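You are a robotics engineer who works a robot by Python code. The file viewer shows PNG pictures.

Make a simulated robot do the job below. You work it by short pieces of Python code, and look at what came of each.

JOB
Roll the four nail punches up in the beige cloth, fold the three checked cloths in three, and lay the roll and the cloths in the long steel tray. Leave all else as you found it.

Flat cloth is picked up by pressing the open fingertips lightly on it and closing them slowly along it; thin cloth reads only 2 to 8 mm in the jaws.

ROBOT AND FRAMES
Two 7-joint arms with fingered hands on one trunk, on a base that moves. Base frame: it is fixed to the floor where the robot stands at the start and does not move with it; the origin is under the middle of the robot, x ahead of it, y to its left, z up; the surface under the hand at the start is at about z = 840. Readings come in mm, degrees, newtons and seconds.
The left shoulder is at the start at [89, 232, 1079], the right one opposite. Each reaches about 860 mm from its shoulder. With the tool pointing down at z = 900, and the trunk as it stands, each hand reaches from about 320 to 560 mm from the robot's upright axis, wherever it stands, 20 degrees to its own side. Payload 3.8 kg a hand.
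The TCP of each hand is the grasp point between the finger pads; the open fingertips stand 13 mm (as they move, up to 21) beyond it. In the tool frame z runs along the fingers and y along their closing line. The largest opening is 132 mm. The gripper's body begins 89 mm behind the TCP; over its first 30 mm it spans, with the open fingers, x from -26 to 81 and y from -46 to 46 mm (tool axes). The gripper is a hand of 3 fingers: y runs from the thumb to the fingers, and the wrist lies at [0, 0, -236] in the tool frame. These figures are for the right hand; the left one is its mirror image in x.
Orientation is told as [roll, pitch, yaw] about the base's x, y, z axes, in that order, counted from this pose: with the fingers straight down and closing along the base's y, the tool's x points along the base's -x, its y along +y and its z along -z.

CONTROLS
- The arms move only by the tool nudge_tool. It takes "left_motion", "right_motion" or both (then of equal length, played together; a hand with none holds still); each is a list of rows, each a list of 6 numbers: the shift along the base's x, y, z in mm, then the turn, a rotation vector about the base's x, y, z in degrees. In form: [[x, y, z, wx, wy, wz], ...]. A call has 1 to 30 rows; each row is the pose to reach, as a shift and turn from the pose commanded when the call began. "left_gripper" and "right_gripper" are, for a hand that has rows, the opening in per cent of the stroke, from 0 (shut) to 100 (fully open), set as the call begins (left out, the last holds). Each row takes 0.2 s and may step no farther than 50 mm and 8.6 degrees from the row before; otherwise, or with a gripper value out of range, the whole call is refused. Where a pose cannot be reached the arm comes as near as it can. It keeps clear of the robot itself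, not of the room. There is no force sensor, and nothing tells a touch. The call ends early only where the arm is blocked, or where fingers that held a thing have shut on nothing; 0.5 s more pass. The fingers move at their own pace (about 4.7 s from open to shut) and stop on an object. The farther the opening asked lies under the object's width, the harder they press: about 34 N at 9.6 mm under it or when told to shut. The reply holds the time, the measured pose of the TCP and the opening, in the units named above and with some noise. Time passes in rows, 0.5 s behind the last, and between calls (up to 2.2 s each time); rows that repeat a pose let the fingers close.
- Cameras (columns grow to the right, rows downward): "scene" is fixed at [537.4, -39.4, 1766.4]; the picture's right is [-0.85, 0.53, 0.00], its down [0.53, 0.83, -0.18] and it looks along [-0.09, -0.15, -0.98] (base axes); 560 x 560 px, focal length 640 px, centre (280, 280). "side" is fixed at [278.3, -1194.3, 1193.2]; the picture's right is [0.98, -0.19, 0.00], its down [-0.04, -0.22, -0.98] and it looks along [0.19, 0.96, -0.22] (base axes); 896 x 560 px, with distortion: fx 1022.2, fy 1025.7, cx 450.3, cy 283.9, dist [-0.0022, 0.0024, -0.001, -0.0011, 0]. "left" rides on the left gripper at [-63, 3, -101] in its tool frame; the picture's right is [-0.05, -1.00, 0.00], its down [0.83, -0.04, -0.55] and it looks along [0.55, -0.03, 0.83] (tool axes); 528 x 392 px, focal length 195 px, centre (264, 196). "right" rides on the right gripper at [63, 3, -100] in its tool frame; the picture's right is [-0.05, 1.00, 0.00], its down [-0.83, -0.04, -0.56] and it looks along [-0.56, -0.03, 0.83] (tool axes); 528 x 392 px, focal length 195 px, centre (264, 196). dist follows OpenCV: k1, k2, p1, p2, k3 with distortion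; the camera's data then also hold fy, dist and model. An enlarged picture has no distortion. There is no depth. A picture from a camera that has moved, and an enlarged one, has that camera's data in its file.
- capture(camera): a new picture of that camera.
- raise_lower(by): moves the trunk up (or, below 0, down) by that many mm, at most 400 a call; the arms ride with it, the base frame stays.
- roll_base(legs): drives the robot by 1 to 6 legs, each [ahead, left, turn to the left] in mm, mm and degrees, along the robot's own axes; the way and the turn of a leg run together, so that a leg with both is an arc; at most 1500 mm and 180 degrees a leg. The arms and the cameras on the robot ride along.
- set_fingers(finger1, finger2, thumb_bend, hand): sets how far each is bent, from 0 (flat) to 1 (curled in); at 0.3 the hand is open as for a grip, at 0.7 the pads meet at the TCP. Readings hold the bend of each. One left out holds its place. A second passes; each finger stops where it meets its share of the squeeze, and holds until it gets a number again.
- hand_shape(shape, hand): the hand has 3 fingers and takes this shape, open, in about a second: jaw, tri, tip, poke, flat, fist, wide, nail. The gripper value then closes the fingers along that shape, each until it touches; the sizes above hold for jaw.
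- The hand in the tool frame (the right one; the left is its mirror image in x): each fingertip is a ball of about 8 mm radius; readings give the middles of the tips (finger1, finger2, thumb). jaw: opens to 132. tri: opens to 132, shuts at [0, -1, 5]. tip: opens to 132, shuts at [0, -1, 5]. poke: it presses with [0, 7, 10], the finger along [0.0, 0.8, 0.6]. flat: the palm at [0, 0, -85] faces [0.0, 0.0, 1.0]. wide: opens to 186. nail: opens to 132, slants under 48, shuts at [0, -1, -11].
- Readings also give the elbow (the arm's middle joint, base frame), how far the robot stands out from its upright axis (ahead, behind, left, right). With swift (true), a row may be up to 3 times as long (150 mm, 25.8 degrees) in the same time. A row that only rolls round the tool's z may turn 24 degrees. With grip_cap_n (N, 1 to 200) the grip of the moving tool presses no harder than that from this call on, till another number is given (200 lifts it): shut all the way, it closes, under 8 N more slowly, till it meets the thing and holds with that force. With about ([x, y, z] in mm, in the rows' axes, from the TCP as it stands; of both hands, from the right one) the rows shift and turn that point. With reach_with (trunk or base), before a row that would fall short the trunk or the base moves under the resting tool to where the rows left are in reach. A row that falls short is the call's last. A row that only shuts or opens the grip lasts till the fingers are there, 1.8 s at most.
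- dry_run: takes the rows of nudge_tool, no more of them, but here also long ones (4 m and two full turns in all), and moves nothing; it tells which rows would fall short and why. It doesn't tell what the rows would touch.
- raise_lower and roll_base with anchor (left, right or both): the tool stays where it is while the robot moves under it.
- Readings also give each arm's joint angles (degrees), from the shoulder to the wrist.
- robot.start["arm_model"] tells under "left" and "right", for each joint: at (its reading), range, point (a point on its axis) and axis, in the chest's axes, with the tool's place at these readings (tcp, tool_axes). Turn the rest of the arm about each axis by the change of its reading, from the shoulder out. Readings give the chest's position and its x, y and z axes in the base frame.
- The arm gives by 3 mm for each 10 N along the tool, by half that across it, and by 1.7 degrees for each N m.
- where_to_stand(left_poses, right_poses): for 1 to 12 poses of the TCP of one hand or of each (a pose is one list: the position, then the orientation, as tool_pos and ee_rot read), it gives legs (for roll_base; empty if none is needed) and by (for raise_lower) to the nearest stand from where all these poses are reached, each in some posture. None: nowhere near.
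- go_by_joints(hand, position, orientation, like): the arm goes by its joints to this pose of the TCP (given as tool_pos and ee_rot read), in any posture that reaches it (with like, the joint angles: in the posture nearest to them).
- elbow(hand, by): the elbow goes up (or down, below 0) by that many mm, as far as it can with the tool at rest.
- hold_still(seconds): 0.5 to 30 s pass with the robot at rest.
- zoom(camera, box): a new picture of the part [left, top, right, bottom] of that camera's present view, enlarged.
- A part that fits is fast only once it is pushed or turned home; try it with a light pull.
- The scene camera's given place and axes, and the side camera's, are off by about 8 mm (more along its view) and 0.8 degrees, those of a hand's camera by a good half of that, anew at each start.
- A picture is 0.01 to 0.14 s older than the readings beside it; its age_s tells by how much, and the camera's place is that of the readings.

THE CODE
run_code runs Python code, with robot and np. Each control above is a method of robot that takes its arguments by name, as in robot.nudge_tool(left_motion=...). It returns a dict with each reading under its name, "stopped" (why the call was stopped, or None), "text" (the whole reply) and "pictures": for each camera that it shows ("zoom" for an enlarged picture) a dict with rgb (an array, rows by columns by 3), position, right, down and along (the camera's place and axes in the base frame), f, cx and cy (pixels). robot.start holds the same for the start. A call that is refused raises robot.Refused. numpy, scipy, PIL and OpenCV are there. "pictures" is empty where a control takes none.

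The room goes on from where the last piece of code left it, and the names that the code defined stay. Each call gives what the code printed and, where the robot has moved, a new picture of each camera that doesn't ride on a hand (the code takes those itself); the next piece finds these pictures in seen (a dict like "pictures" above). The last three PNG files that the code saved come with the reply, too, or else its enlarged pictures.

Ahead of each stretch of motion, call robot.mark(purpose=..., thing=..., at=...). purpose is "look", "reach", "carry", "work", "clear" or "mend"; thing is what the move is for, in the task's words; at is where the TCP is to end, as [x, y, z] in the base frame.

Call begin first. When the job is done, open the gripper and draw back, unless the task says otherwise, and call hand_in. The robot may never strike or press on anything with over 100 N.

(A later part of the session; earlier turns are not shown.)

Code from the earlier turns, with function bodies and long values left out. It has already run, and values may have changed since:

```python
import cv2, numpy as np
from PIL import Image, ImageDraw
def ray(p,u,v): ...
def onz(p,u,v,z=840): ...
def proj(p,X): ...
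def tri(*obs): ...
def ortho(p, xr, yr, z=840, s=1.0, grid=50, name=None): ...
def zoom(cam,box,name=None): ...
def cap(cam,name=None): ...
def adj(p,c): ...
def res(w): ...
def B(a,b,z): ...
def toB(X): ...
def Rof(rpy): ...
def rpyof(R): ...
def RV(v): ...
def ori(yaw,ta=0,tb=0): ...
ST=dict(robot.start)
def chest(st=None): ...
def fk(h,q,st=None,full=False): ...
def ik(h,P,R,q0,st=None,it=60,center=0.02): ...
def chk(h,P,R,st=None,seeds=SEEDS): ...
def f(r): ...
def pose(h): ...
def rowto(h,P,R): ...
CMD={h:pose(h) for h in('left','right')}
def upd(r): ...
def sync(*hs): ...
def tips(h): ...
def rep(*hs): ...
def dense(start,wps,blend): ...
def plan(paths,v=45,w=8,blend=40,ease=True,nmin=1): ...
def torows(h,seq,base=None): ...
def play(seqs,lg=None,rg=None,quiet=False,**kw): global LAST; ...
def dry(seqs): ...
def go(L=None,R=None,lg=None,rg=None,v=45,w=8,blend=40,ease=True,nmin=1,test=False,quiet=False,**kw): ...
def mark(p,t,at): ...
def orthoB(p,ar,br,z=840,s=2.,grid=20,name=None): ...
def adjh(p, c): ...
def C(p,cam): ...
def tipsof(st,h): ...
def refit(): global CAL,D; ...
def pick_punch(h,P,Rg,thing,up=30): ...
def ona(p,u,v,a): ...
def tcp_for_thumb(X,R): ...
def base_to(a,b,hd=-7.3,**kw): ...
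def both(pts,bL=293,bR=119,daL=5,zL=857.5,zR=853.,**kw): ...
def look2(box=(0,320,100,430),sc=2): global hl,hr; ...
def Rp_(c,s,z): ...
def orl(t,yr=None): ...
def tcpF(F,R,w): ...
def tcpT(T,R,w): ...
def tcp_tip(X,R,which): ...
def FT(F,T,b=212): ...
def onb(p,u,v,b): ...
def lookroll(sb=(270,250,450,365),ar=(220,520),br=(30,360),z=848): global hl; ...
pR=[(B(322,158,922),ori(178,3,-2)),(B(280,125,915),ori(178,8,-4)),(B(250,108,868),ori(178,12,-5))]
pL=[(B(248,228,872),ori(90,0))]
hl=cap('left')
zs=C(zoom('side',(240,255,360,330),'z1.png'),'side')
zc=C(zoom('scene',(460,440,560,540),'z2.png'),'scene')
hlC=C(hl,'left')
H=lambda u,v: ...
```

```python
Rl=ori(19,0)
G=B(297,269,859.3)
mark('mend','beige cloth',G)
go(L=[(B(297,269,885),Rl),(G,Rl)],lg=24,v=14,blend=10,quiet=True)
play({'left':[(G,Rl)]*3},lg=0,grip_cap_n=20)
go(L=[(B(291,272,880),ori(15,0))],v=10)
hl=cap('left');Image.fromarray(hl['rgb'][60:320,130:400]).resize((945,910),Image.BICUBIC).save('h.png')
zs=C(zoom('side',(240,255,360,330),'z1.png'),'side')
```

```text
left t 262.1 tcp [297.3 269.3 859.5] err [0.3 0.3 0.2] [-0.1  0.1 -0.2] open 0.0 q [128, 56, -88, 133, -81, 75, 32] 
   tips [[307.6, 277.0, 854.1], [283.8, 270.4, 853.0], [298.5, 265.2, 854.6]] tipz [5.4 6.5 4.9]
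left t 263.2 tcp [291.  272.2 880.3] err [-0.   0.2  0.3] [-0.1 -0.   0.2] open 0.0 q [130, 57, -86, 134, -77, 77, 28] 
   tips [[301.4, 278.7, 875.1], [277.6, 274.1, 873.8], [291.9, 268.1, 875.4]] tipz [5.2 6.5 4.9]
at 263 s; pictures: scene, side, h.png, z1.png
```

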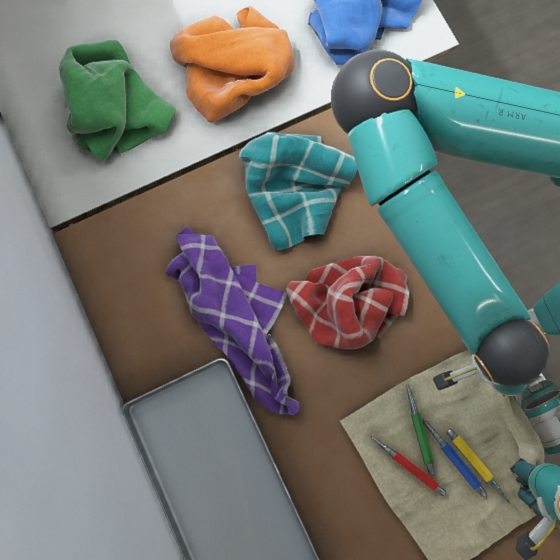

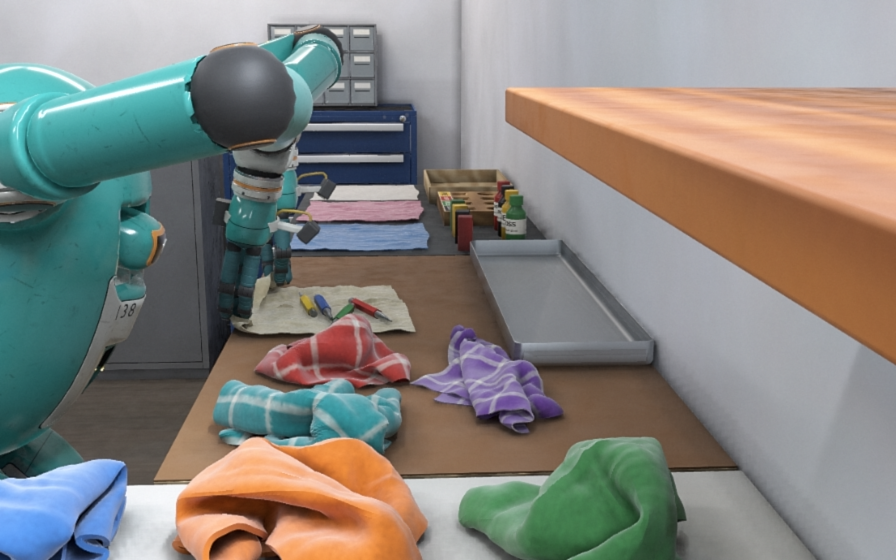

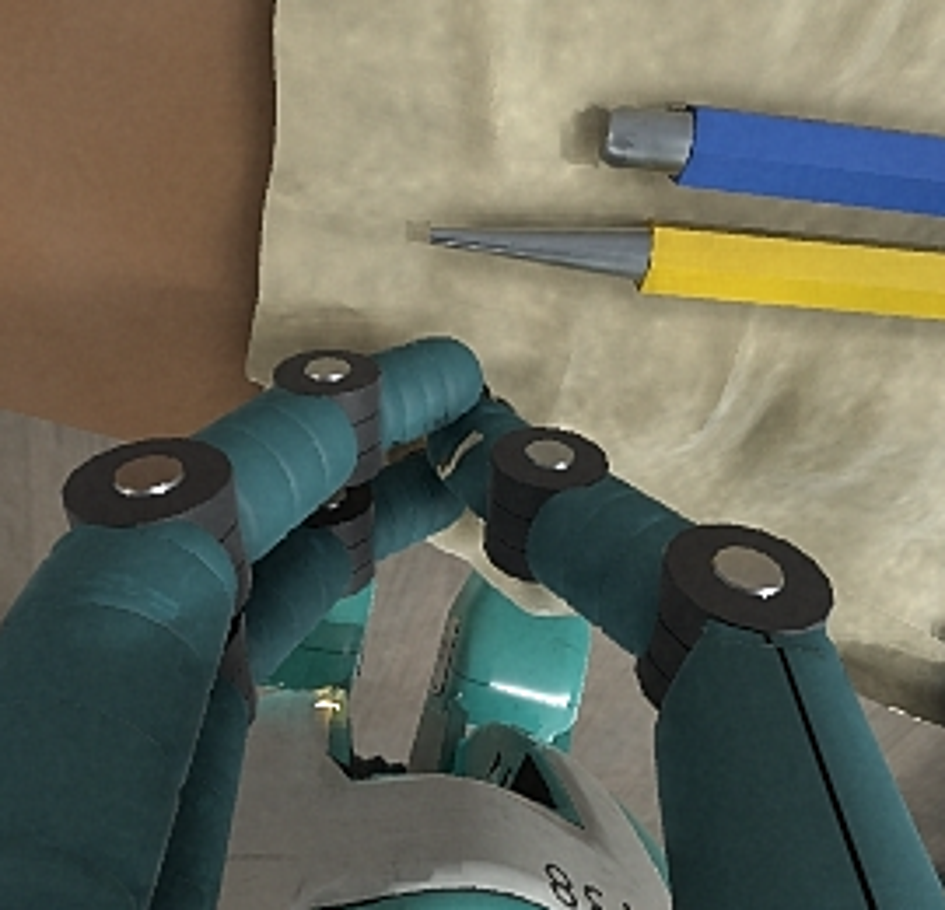

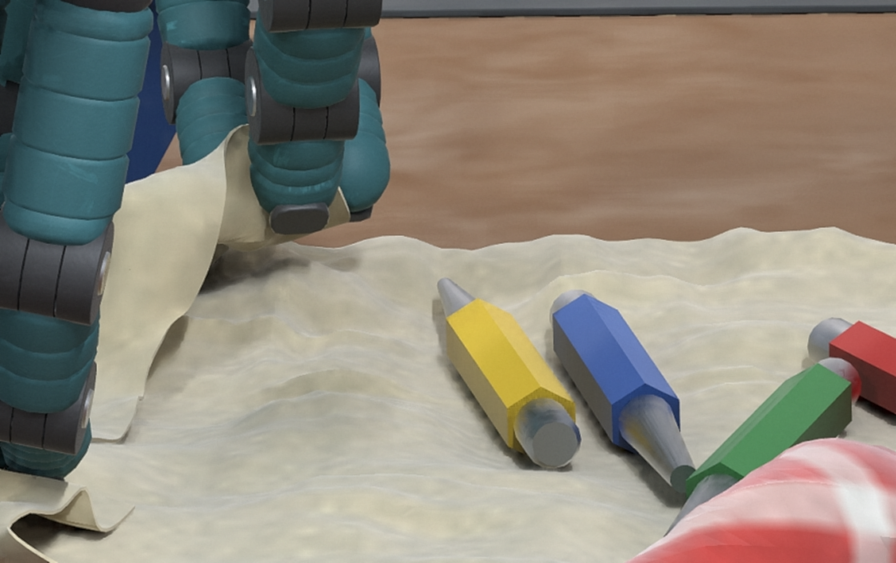

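```python
pL=[(B(275,288,895),ori(50,2,6)),(B(243,299,888),ori(94,6,18))]
pR=[(B(262,104,866),ori(176,8,-4))]
go(L=pL,R=pR,test=True,v=18)
mark('mend','beige cloth',B(243,299,888))
go(L=pL,R=pR,v=18,blend=25)
def look3(sb=(220,215,440,355),ar=(200,500),br=(30,360),z=848):
    look2((0,330,60,470),2)
    zoom('side',sb,'z1.png')
    orthoB(C(zoom('scene',[300,300,560,560]),'scene'),ar,br,z=z,s=3,name='o1.png')
look3()
```

```text
12 rows left hand would fall short: row 11, 12 (row 11: joint 4, 6 at its end (1 is at the shoulder); short by 4.0 mm and 3.0 degrees; another posture of the arm reaches the last pose; with reach_with the robot looks for a place from which the rows are in reach)
left hand would fall short: row 11, 12 (row 11: joint 4, 6 at its end (1 is at the shoulder); short by 4.0 mm and 3.0 degrees; another posture of the arm reaches the last pose; with reach_with the robot looks for a place from which the rows are in reach)
Traceback (most recent call last):
  File "code95", line 5, in <module>
    go(L=pL,R=pR,v=18,blend=25)
    ~~^^^^^^^^^^^^^^^^^^^^^^^^^
  File "code10", line 73, in go
    if 'short' in d: print(d);raise RuntimeError('dry run short')
                              ^^^^^^^^^^^^^^^^^^^^^^^^^^^^^^^^^^^
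RuntimeError: dry run short
at 263 s; pictures: scene, side
```

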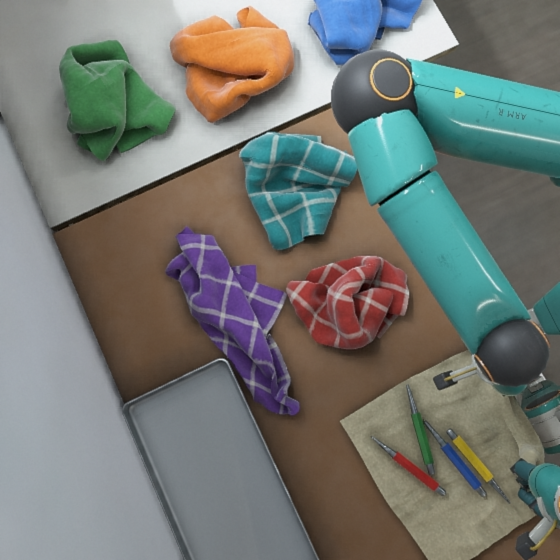

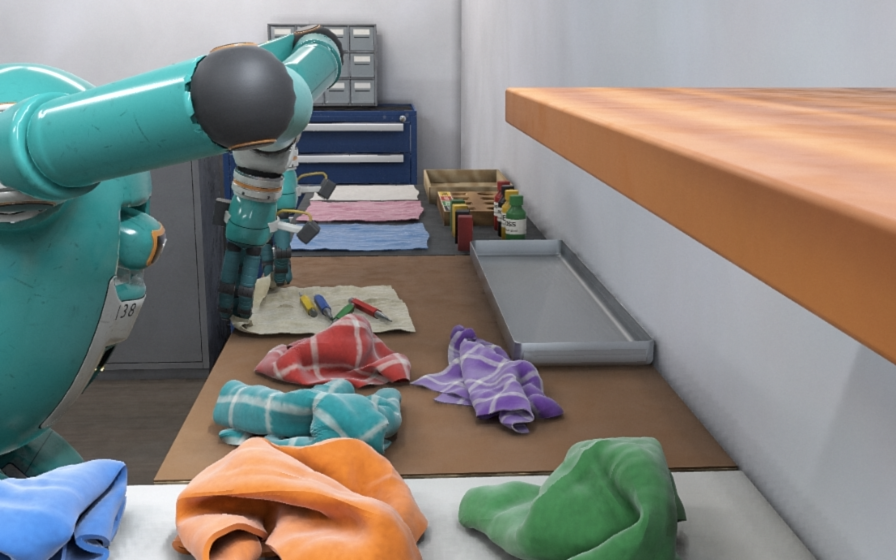

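```python
mark('mend','beige cloth',B(215,299,880))
base_to(-115,204.7,hd=-7.2,anchor='both')
pL=[(B(270,288,895),ori(50,0,6)),(B(218,298,878),ori(94,-6,16))]
pR=[(B(262,104,866),ori(176,6,-4))]
go(L=pL,R=pR,v=18,blend=25)
def look3(sb=(220,215,440,355),ar=(200,500),br=(30,360),z=848):
    look2((0,330,60,470),2)
    zoom('side',sb,'z1.png')
    orthoB(C(zoom('scene',[300,300,560,560]),'scene'),ar,br,z=z,s=3,name='o1.png')
look3((200,215,420,355))
```

```text
[-69.39932104436915, 0.015388826653517018, -0.10000000000000053] None [-113.   204.2    0. ] [-86.1, 216.9, -7.1]
left t 265.2 tcp [290.2 272.5 879.8] err [0. 0. 0.] [0. 0. 0.] open 0.0 q [128, 57, -87, 121, -77, 79, 15] 
   tips [[300.7, 279.1, 874.6], [276.8, 274.4, 873.3], [291.1, 268.4, 874.9]] tipz [5.2 6.5 4.9]
right t 265.2 tcp [249.4 108.6 868.2] err [0. 0. 0.] [0. 0. 0.] open 0.0 q [119, 65, -82, 124, -69, 78, -5] 
   tips [[260.5, 106.6, 863.0], [236.1, 101.4, 865.2], [248.9, 108.6, 864.2]] tipz [2.6 5.1 4. ]
left hand would fall short: row 11, 12 (row 11: joint 4, 6 at its end (1 is at the shoulder); short by 3.0 mm and 2.0 degrees; another posture of the arm reaches the last pose; with reach_with the robot looks for a place from which the rows are in reach)
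Traceback (most recent call last):
  File "code96", line 5, in <module>
    go(L=pL,R=pR,v=18,blend=25)
    ~~^^^^^^^^^^^^^^^^^^^^^^^^^
  File "code10", line 73, in go
    if 'short' in d: print(d);raise RuntimeError('dry run short')
                              ^^^^^^^^^^^^^^^^^^^^^^^^^^^^^^^^^^^
RuntimeError: dry run short
at 265 s; pictures: scene, side
```

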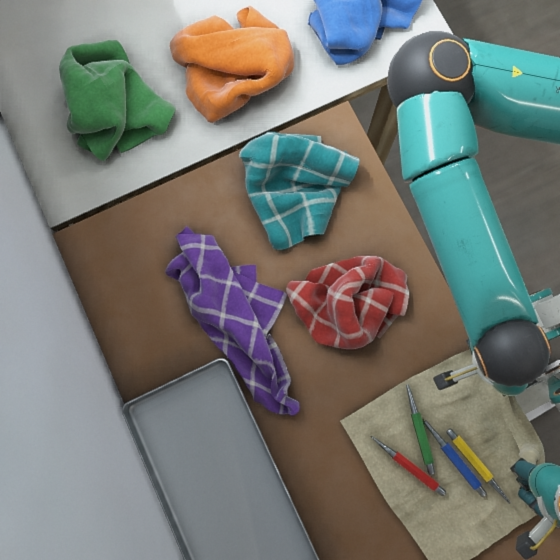

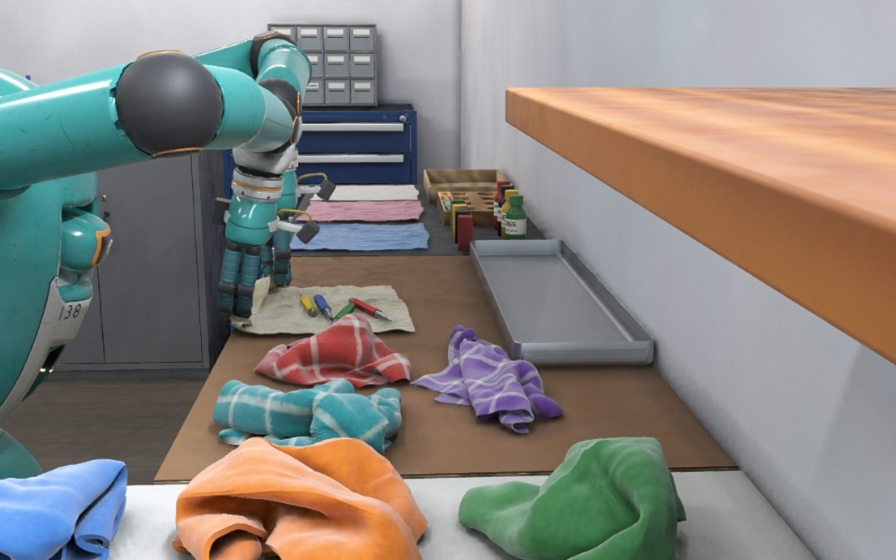

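```python
pL=[(B(270,288,895),ori(50,0,4)),(B(218,297,874),ori(94,0,9))]
pR=[(B(262,104,866),ori(176,6,-4))]
go(L=pL,R=pR,v=18,blend=25)
def look3(sb=(220,215,440,355),ar=(200,500),br=(30,360),z=848):
    look2((0,330,60,470),2)
    zoom('side',sb,'z1.png')
    orthoB(C(zoom('scene',[300,300,560,560]),'scene'),ar,br,z=z,s=3,name='o1.png')
look3((200,215,420,355))
```

```text
left t 268.0 tcp [218.6 297.1 873.6] err [ 0.6  0.1 -0.4] [-0.2 -0.  -0.1] open 0.0 q [130, 70, -91, 141, -80, 66, 100] 
   tips [[214.2, 307.6, 866.6], [216.6, 285.0, 869.8], [221.6, 296.0, 870.0]] tipz [5.2 5.7 3.7]
right t 268.0 tcp [262.1 104.3 865.7] err [ 0.1  0.3 -0.3] [-0.3  0.2 -0.1] open 0.0 q [121, 65, -83, 127, -75, 78, 0] 
   tips [[273.5, 101.8, 861.7], [248.8, 97.5, 861.5], [261.9, 104.3, 861.7]] tipz [2.6 5.1 4. ]
at 268 s; pictures: scene, side, h.png, z1.png, o1.png
```

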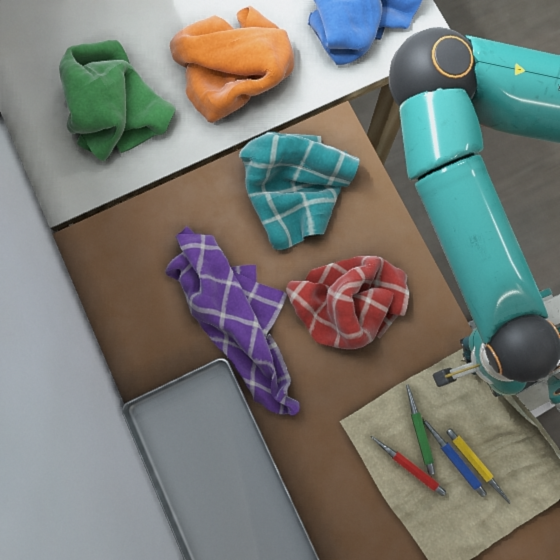

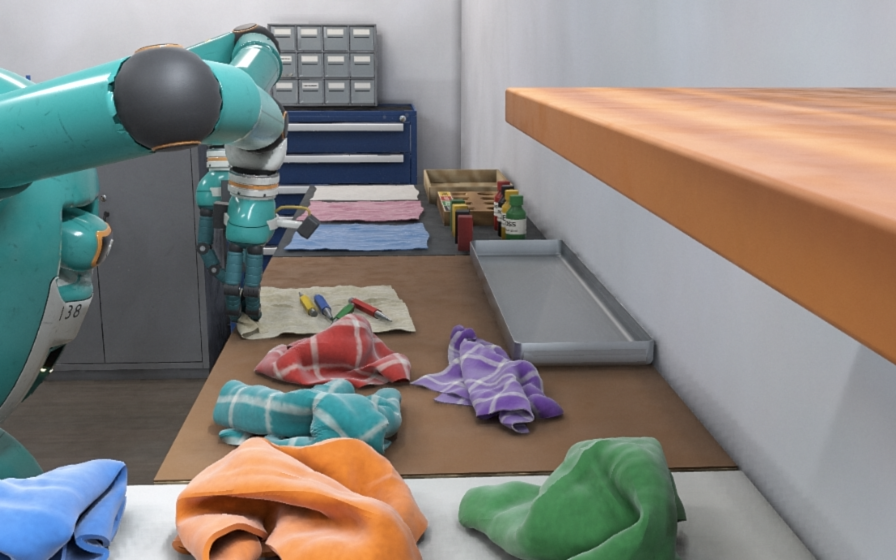

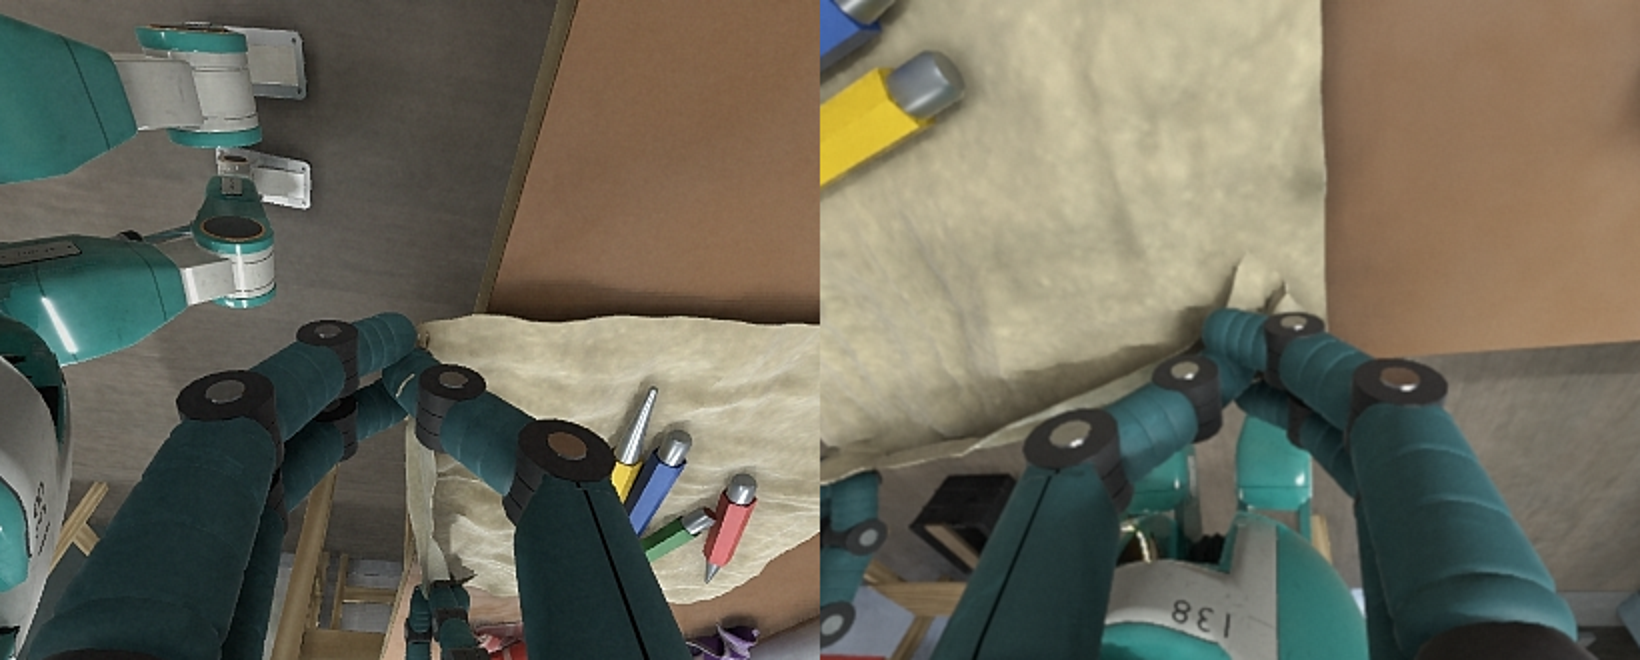

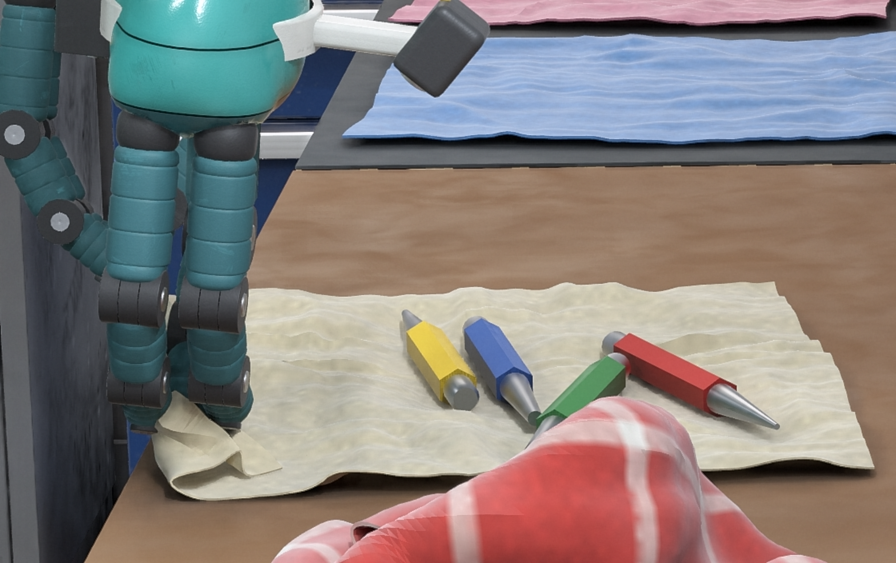

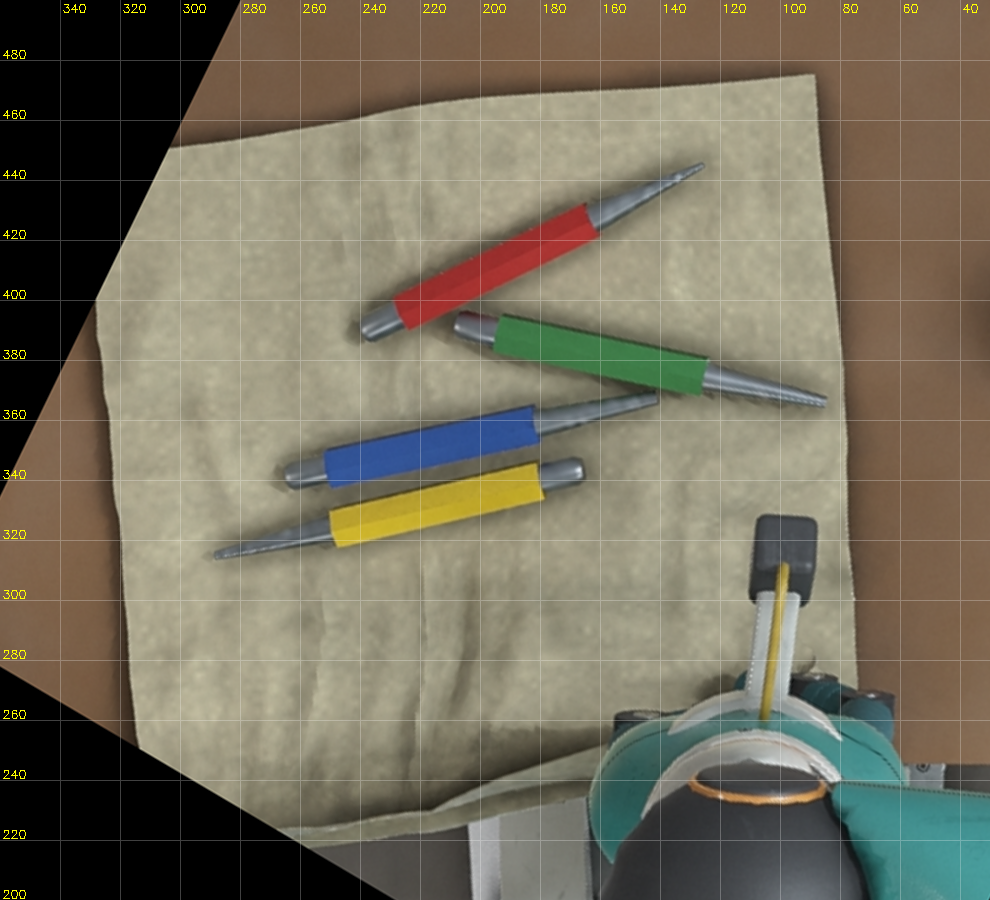

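```python
mark('mend','nail punches',B(335,205,900))
Rr=CMD['right'][1]
play({'right':[(B(262,104,866),Rr),(B(263,104,865),Rr),(B(264,104,866),Rr),(B(265,104,872),Rr),(B(266,104,884),Rr)]},rg=26,quiet=True)
go(R=[(B(280,120,915),ori(160,3,-2)),(B(325,180,915),ori(102,0,0))],w=8.4,blend=20,quiet=True)
upd(robot.hand_shape(shape='nail',hand='right'))
go(R=[(B(335,208,890),ori(100,0,0))],rg=62,nmin=12)
hr=cap('right');Image.fromarray(hr['rgb'][20:340,90:440]).resize((875,800),Image.BICUBIC).save('h.png')
zoom('side',(200,235,420,355),'z1.png')
orthoB(C(hr,'right'),(230,460),(60,320),z=845,s=4,name='o1.png');
```

```text
right t 276.4 tcp [335.7 208.  889.3] err [ 0.7  0.  -0.7] [-0.   0.1  0.2] open 61.6 q [133, 44, -91, 103, -72, 78, 74] 
   tips [[300.1, 189.7, 891.6], [295.6, 213.4, 890.9], [374.5, 215.0, 891.6]] tipz [-2.2 -1.5 -2.4]
at 276 s; pictures: scene, side, h.png, z1.png, o1.png
```

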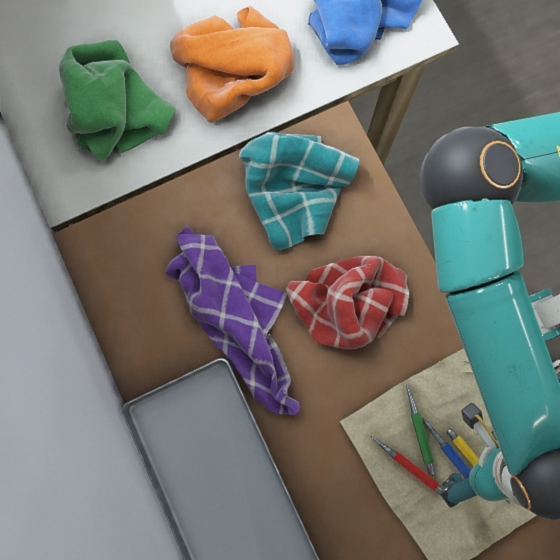

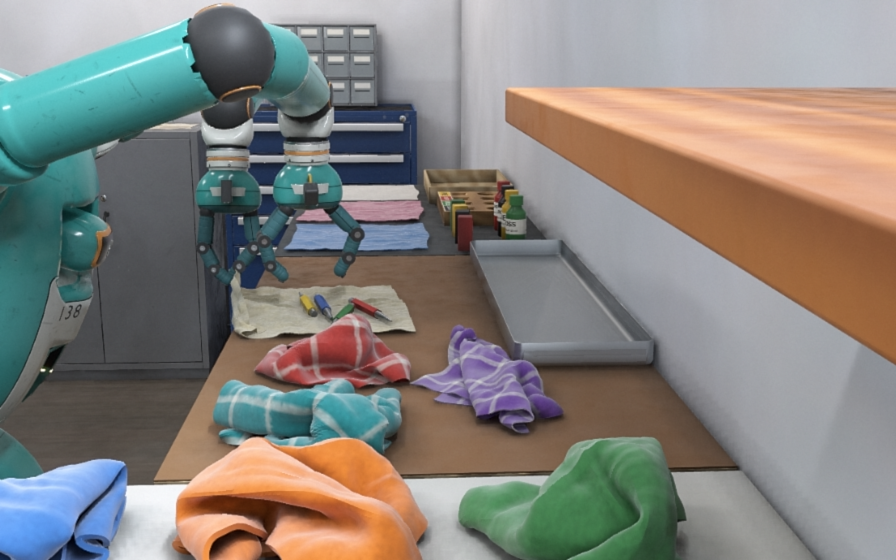

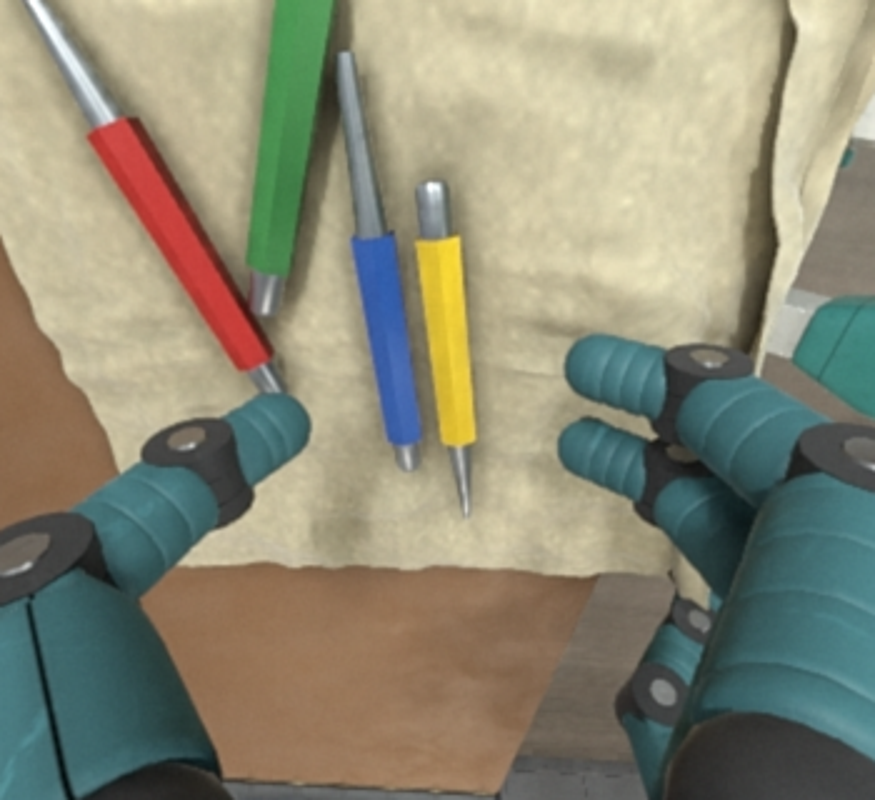

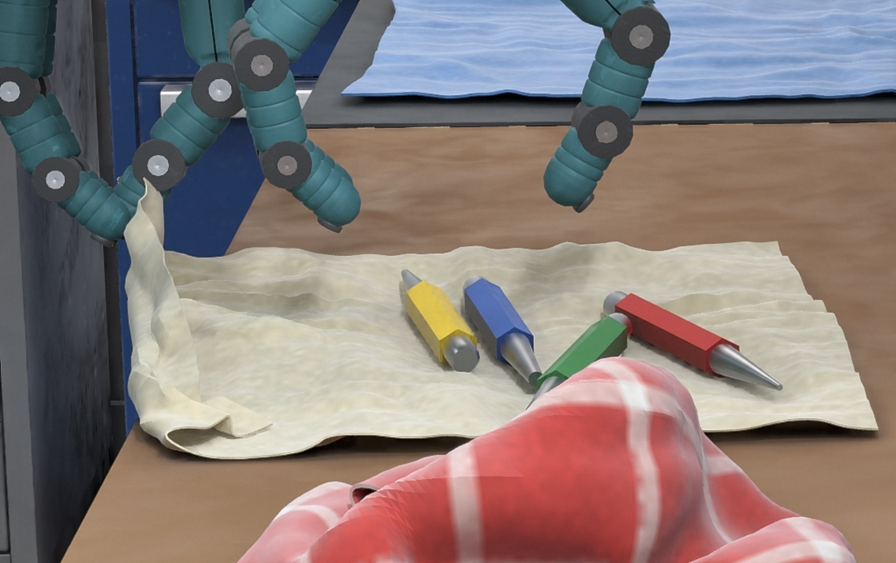

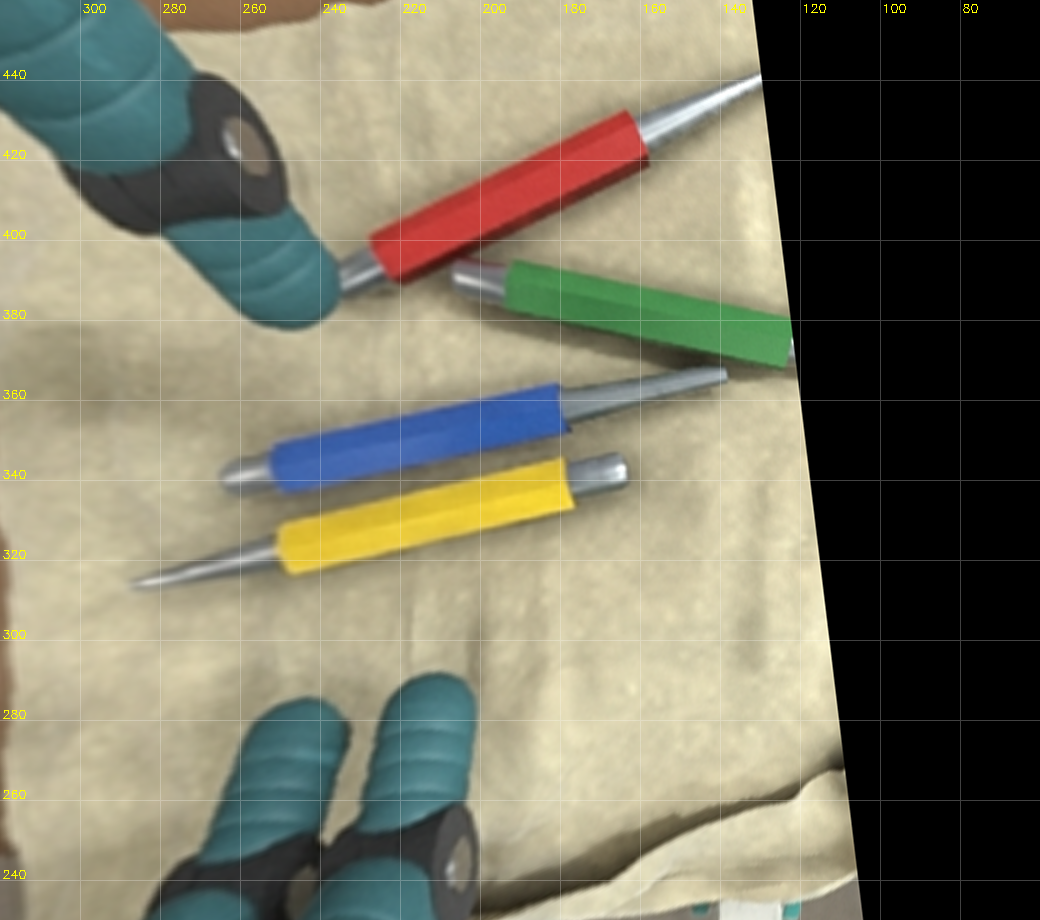

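```python
Rp=ori(101,0,0)
go(R=[(B(340,215,866),Rp)],rg=38,nmin=6)
zoom('side',(250,255,390,345),'z1.png');
```

```text
right t 278.1 tcp [340.7 215.6 865.6] err [ 0.7  0.6 -0.4] [-0.   0.2  0.1] open 38.9 q [131, 42, -92, 102, -75, 76, 74] 
   tips [[317.2, 198.3, 876.3], [311.6, 222.9, 876.7], [367.3, 221.7, 879.5]] tipz [-10.6 -11.  -14. ]
at 278 s; pictures: scene, side, z1.png
```

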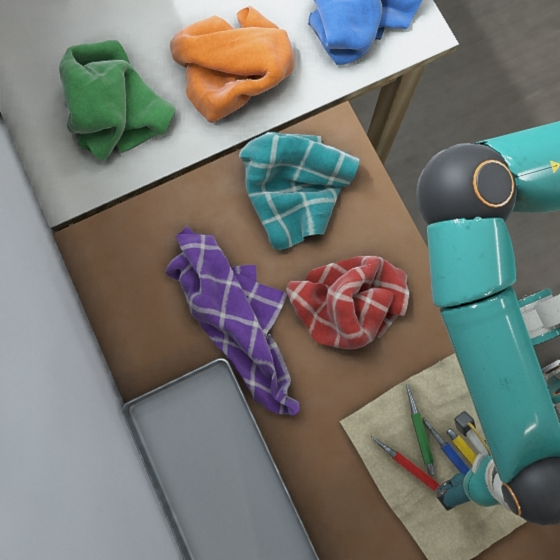

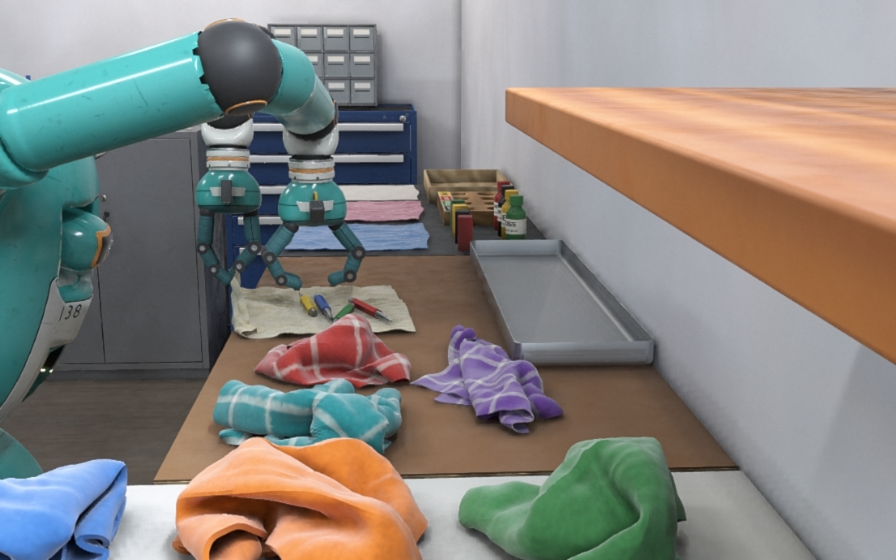

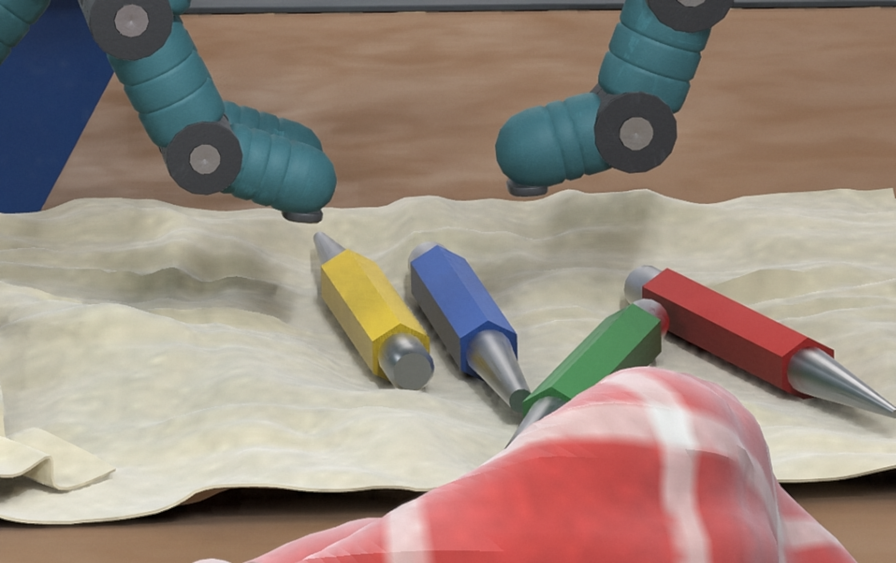

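```python
Rp=ori(99,0,0)
go(R=[(B(330,209,866),Rp)],rg=60,nmin=4,quiet=True)
print(ST['right_fingertips'],ST['right_opening'])
tz=np.array(ST['right_fingertips'])[:,2].max()
z1=849.8+tz
go(R=[(B(329,208,z1),Rp)],v=10)
go(R=[(B(305,202,z1),ori(96,0,0))],v=7)
hr=cap('right');Image.fromarray(hr['rgb'][20:340,90:440]).resize((875,800),Image.BICUBIC).save('h.png')
zoom('side',(230,255,390,355),'z1.png');
```

```text
[[12.8, 38.3, -3.0], [-12.6, 38.3, -2.7], [0.1, -39.3, -3.5]] 59.7
right t 280.4 tcp [329.6 208.5 846.9] err [ 0.6  0.5 -0.2] [-0.   0.1  0.1] open 59.7 q [130, 42, -93, 105, -77, 74, 78] 
   tips [[293.8, 189.8, 850.0], [289.8, 214.9, 849.7], [368.4, 214.6, 850.3]] tipz [-3.  -2.7 -3.5]
right t 281.9 tcp [305.6 202.8 846.8] err [ 0.6  0.8 -0.3] [ 0.  -0.1  0.3] open 59.7 q [130, 44, -93, 111, -78, 73, 86] 
   tips [[268.9, 185.8, 849.7], [266.2, 211.1, 849.4], [344.7, 207.0, 850.4]] tipz [-3.  -2.7 -3.5]
at 282 s; pictures: scene, side, h.png, z1.png
```

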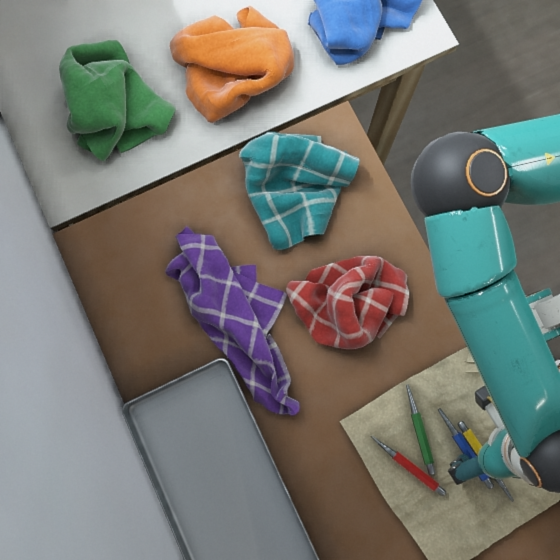

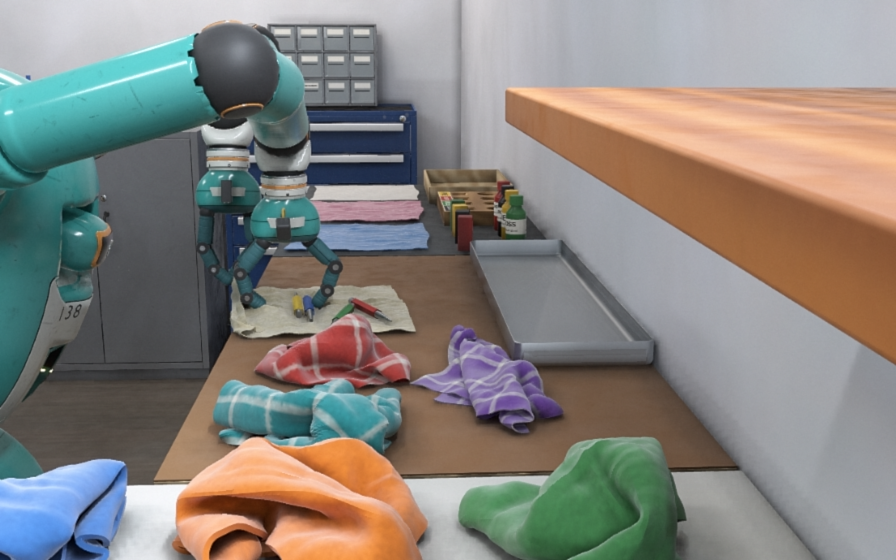

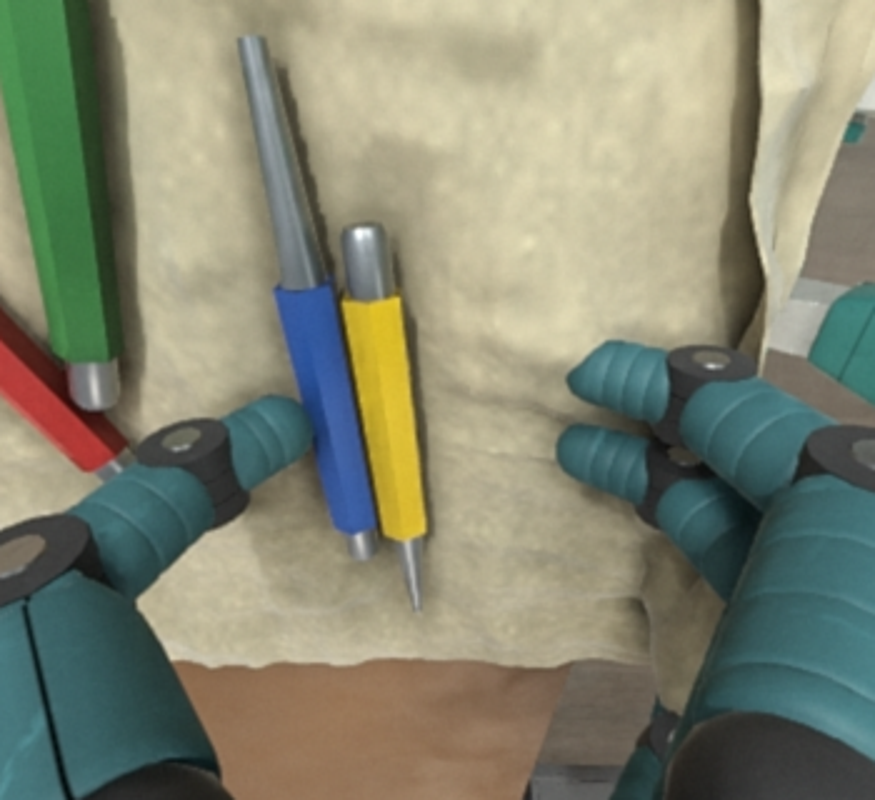

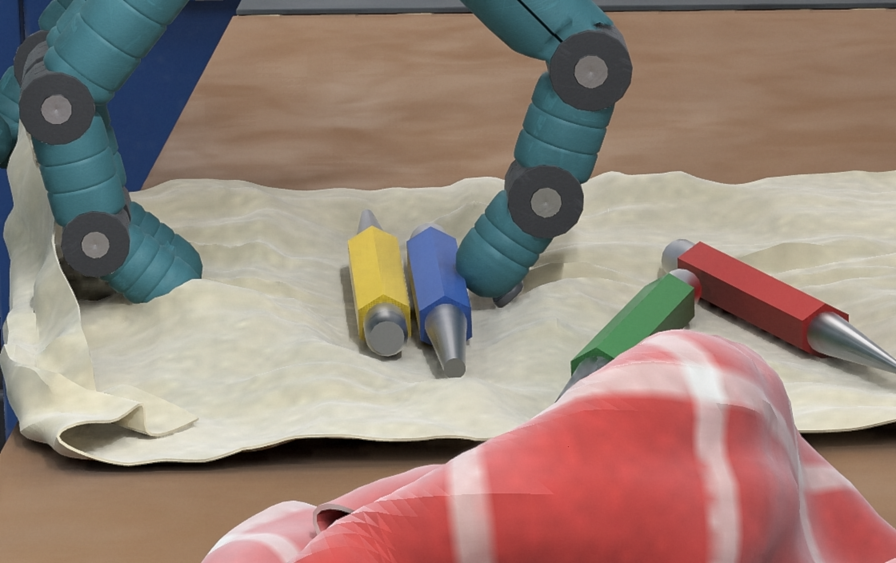

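```python
hrC=C(hr,'right')
H=lambda u,v:toB(onz(hrC,90+u/2.5,20+v/2.5,845))
for n,p in [('blue tip',(252,40)),('blue head',(362,552)),('yel head',(362,228)),('yel tip',(417,610)),('green head',(97,402))]: print(n,H(*p).round(1))
```

```text
blue tip [341.4 132.3 845. ]
blue head [327.2 258.1 845. ]
yel head [323.9 161.3 845. ]
yel tip [308.9 287.3 845. ]
green head [392.  205.7 845. ]
at 282 s; pictures: none, as the robot has not moved
```

```python
R2=ori(96.5,6,0)
ft=np.array(ST['right_fingertips'])[2]
T=B(324.5,205.5,850)
go(R=[(T-R2@ft,R2)],v=7,quiet=True)
Gg=B(379.5,145,834.2);Rg=ori(78.5,0,0)
mark('mend','green nail punch',Gg)
go(R=[(T+B(6,0,28)-R2@ft,R2)],v=16,quiet=True,ease=False)
go(R=[(B(350,170,880),ori(86,2,0)),(B(379.5,145,862),Rg)],rg=22,nmin=9,blend=20)
hr=cap('right');Image.fromarray(hr['rgb'][20:340,90:440]).resize((875,800),Image.BICUBIC).save('h.png')
zoom('side',(230,255,410,355),'z1.png')
orthoB(C(hr,'right'),(270,470),(60,300),z=845,s=4,name='o1.png');
```

```text
right t 286.2 tcp [379.9 144.8 861.6] err [ 0.4 -0.2 -0.4] [ 0.  -0.   0.1] open 21.8 q [130, 52, -95, 102, -75, 76, 86] 
   tips [[358.9, 136.2, 872.1], [364.3, 159.6, 872.6], [399.3, 140.5, 873.5]] tipz [-10.5 -11.  -11.9]
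at 286 s; pictures: scene, side, h.png, z1.png, o1.png
```

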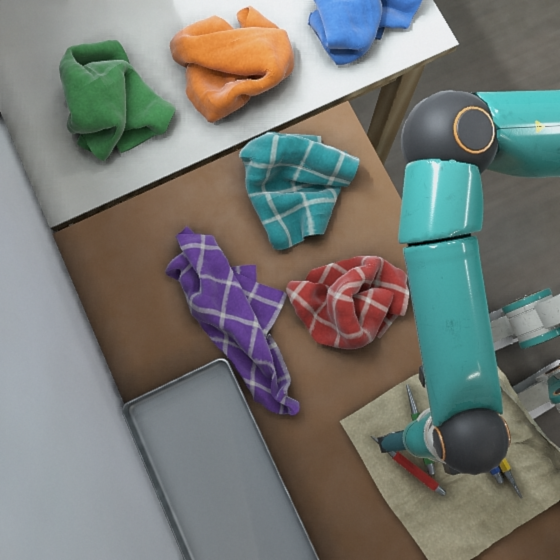

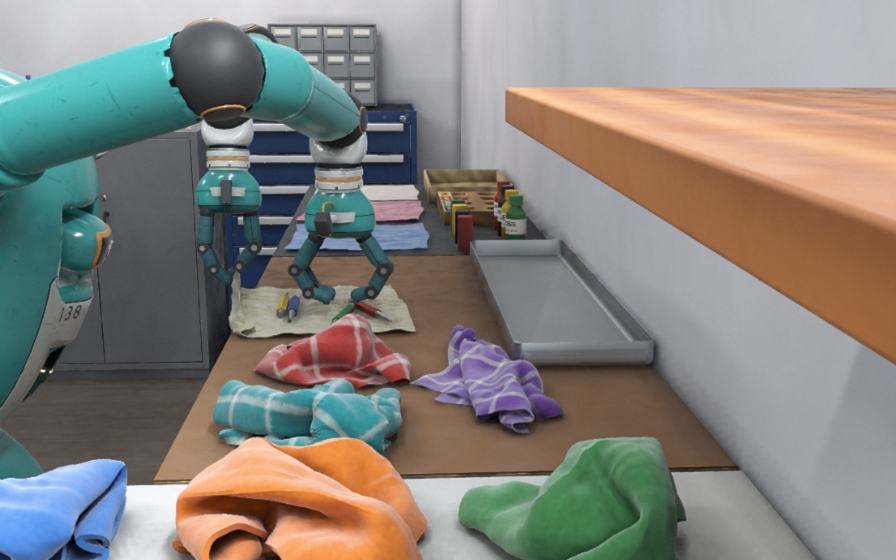

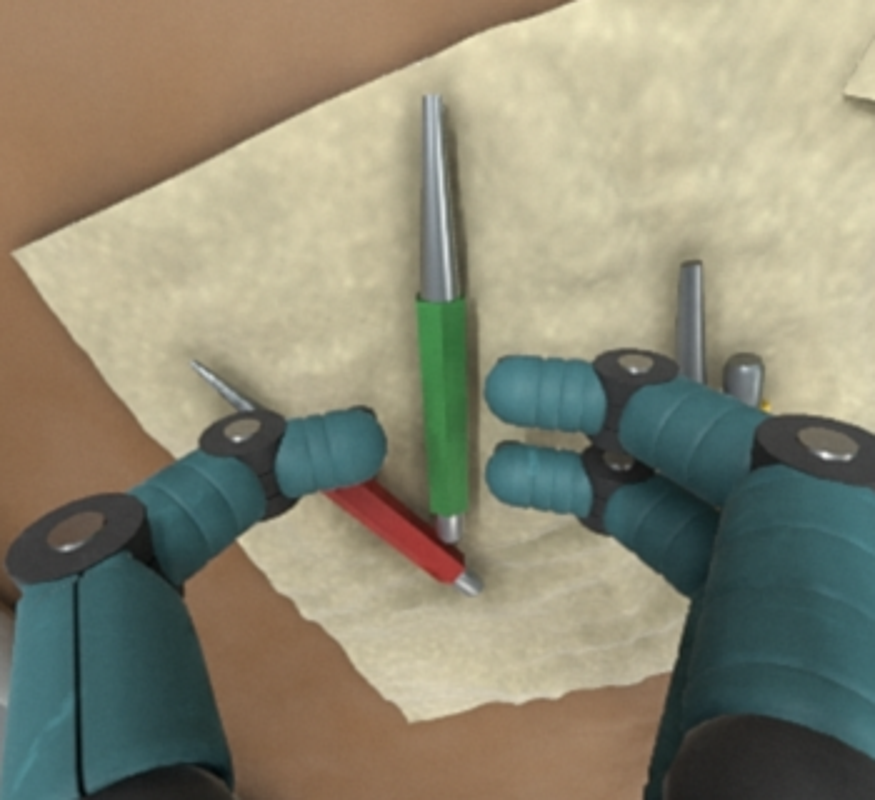

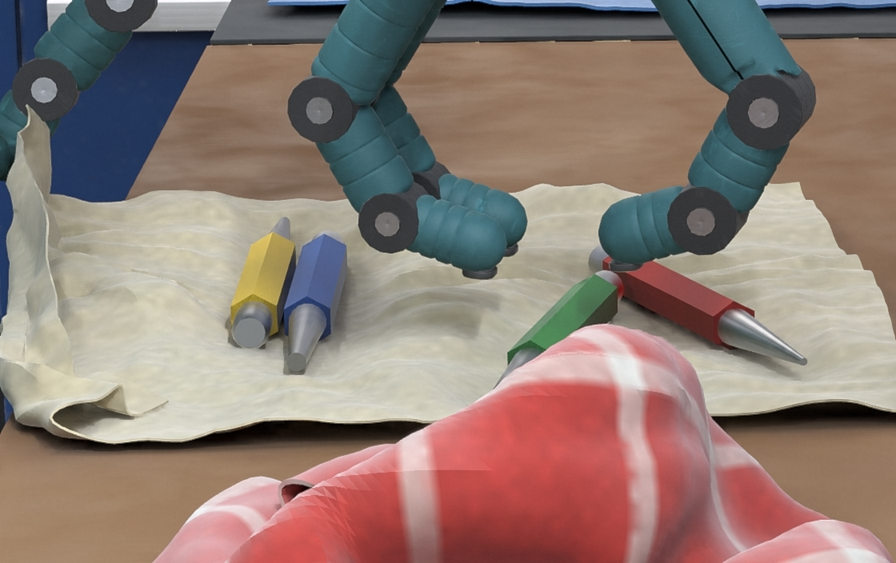

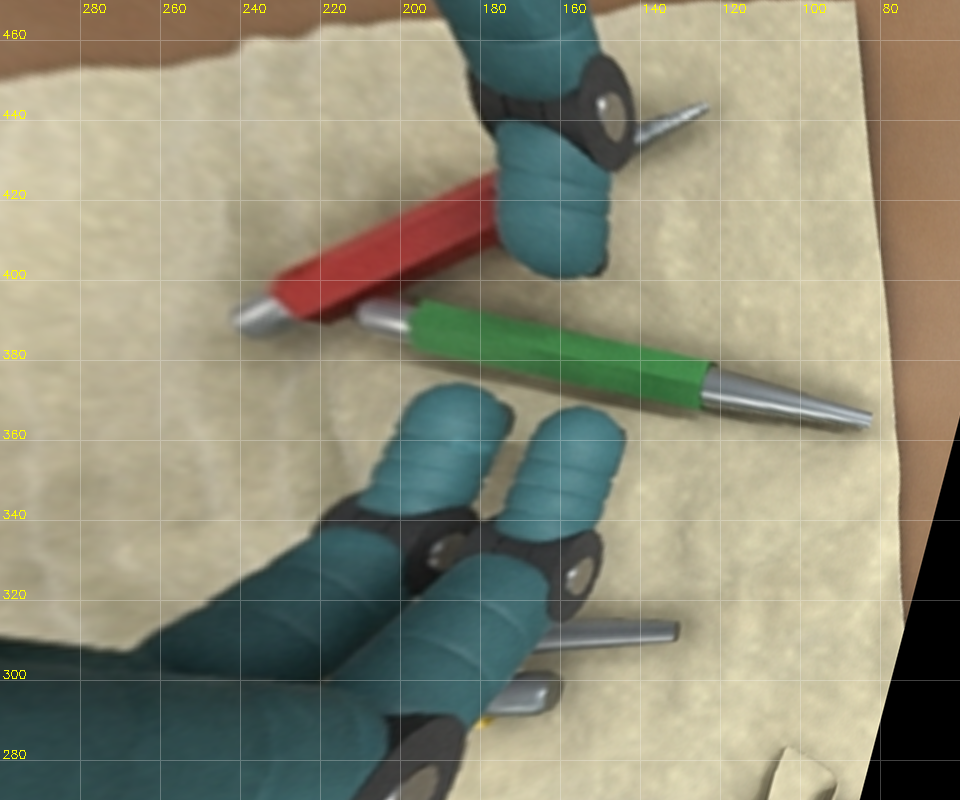

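```python
Gg=B(377.5,145,834.0)
go(R=[(Gg,Rg)],v=12)
play({'right':[(Gg,Rg)]*4},rg=0,grip_cap_n=6)
mark('mend','green nail punch',B(303,200,850))
play({'right':[(Gg+[0,0,dz],Rg) for dz in(5,11,18,24)]})
hr=cap('right');Image.fromarray(hr['rgb'][20:340,90:440]).resize((875,800),Image.BICUBIC).save('h.png')
zoom('side',(230,255,410,355),'z1.png');
```

```text
right t 287.5 tcp [378.8 145.4 834.5] err [1.3 0.4 0.5] [-0.  -0.1  0.2] open 21.9 q [128, 50, -97, 102, -77, 72, 87] 
   tips [[357.8, 136.8, 845.0], [363.2, 160.2, 845.5], [398.2, 141.1, 846.4]] tipz [-10.5 -11.  -11.9]
right t 289.1 tcp [378.5 145.5 834.4] err [1.  0.5 0.4] [0.  0.  0.2] open 10.3 q [128, 50, -97, 102, -77, 72, 87] 
   tips [[364.2, 136.1, 844.9], [368.2, 159.5, 845.4], [393.6, 142.7, 846.1]] tipz [-10.5 -11.  -11.7]
right t 290.3 tcp [378.2 144.9 857.8] err [ 0.7 -0.1 -0.2] [-0.1  0.   0.2] open 8.5 q [130, 51, -96, 102, -75, 75, 86] 
   tips [[364.9, 135.4, 868.4], [369.9, 158.5, 869.6], [391.4, 142.0, 869.1]] tipz [-10.6 -11.8 -11.3]
at 290 s; pictures: scene, side, h.png, z1.png
```

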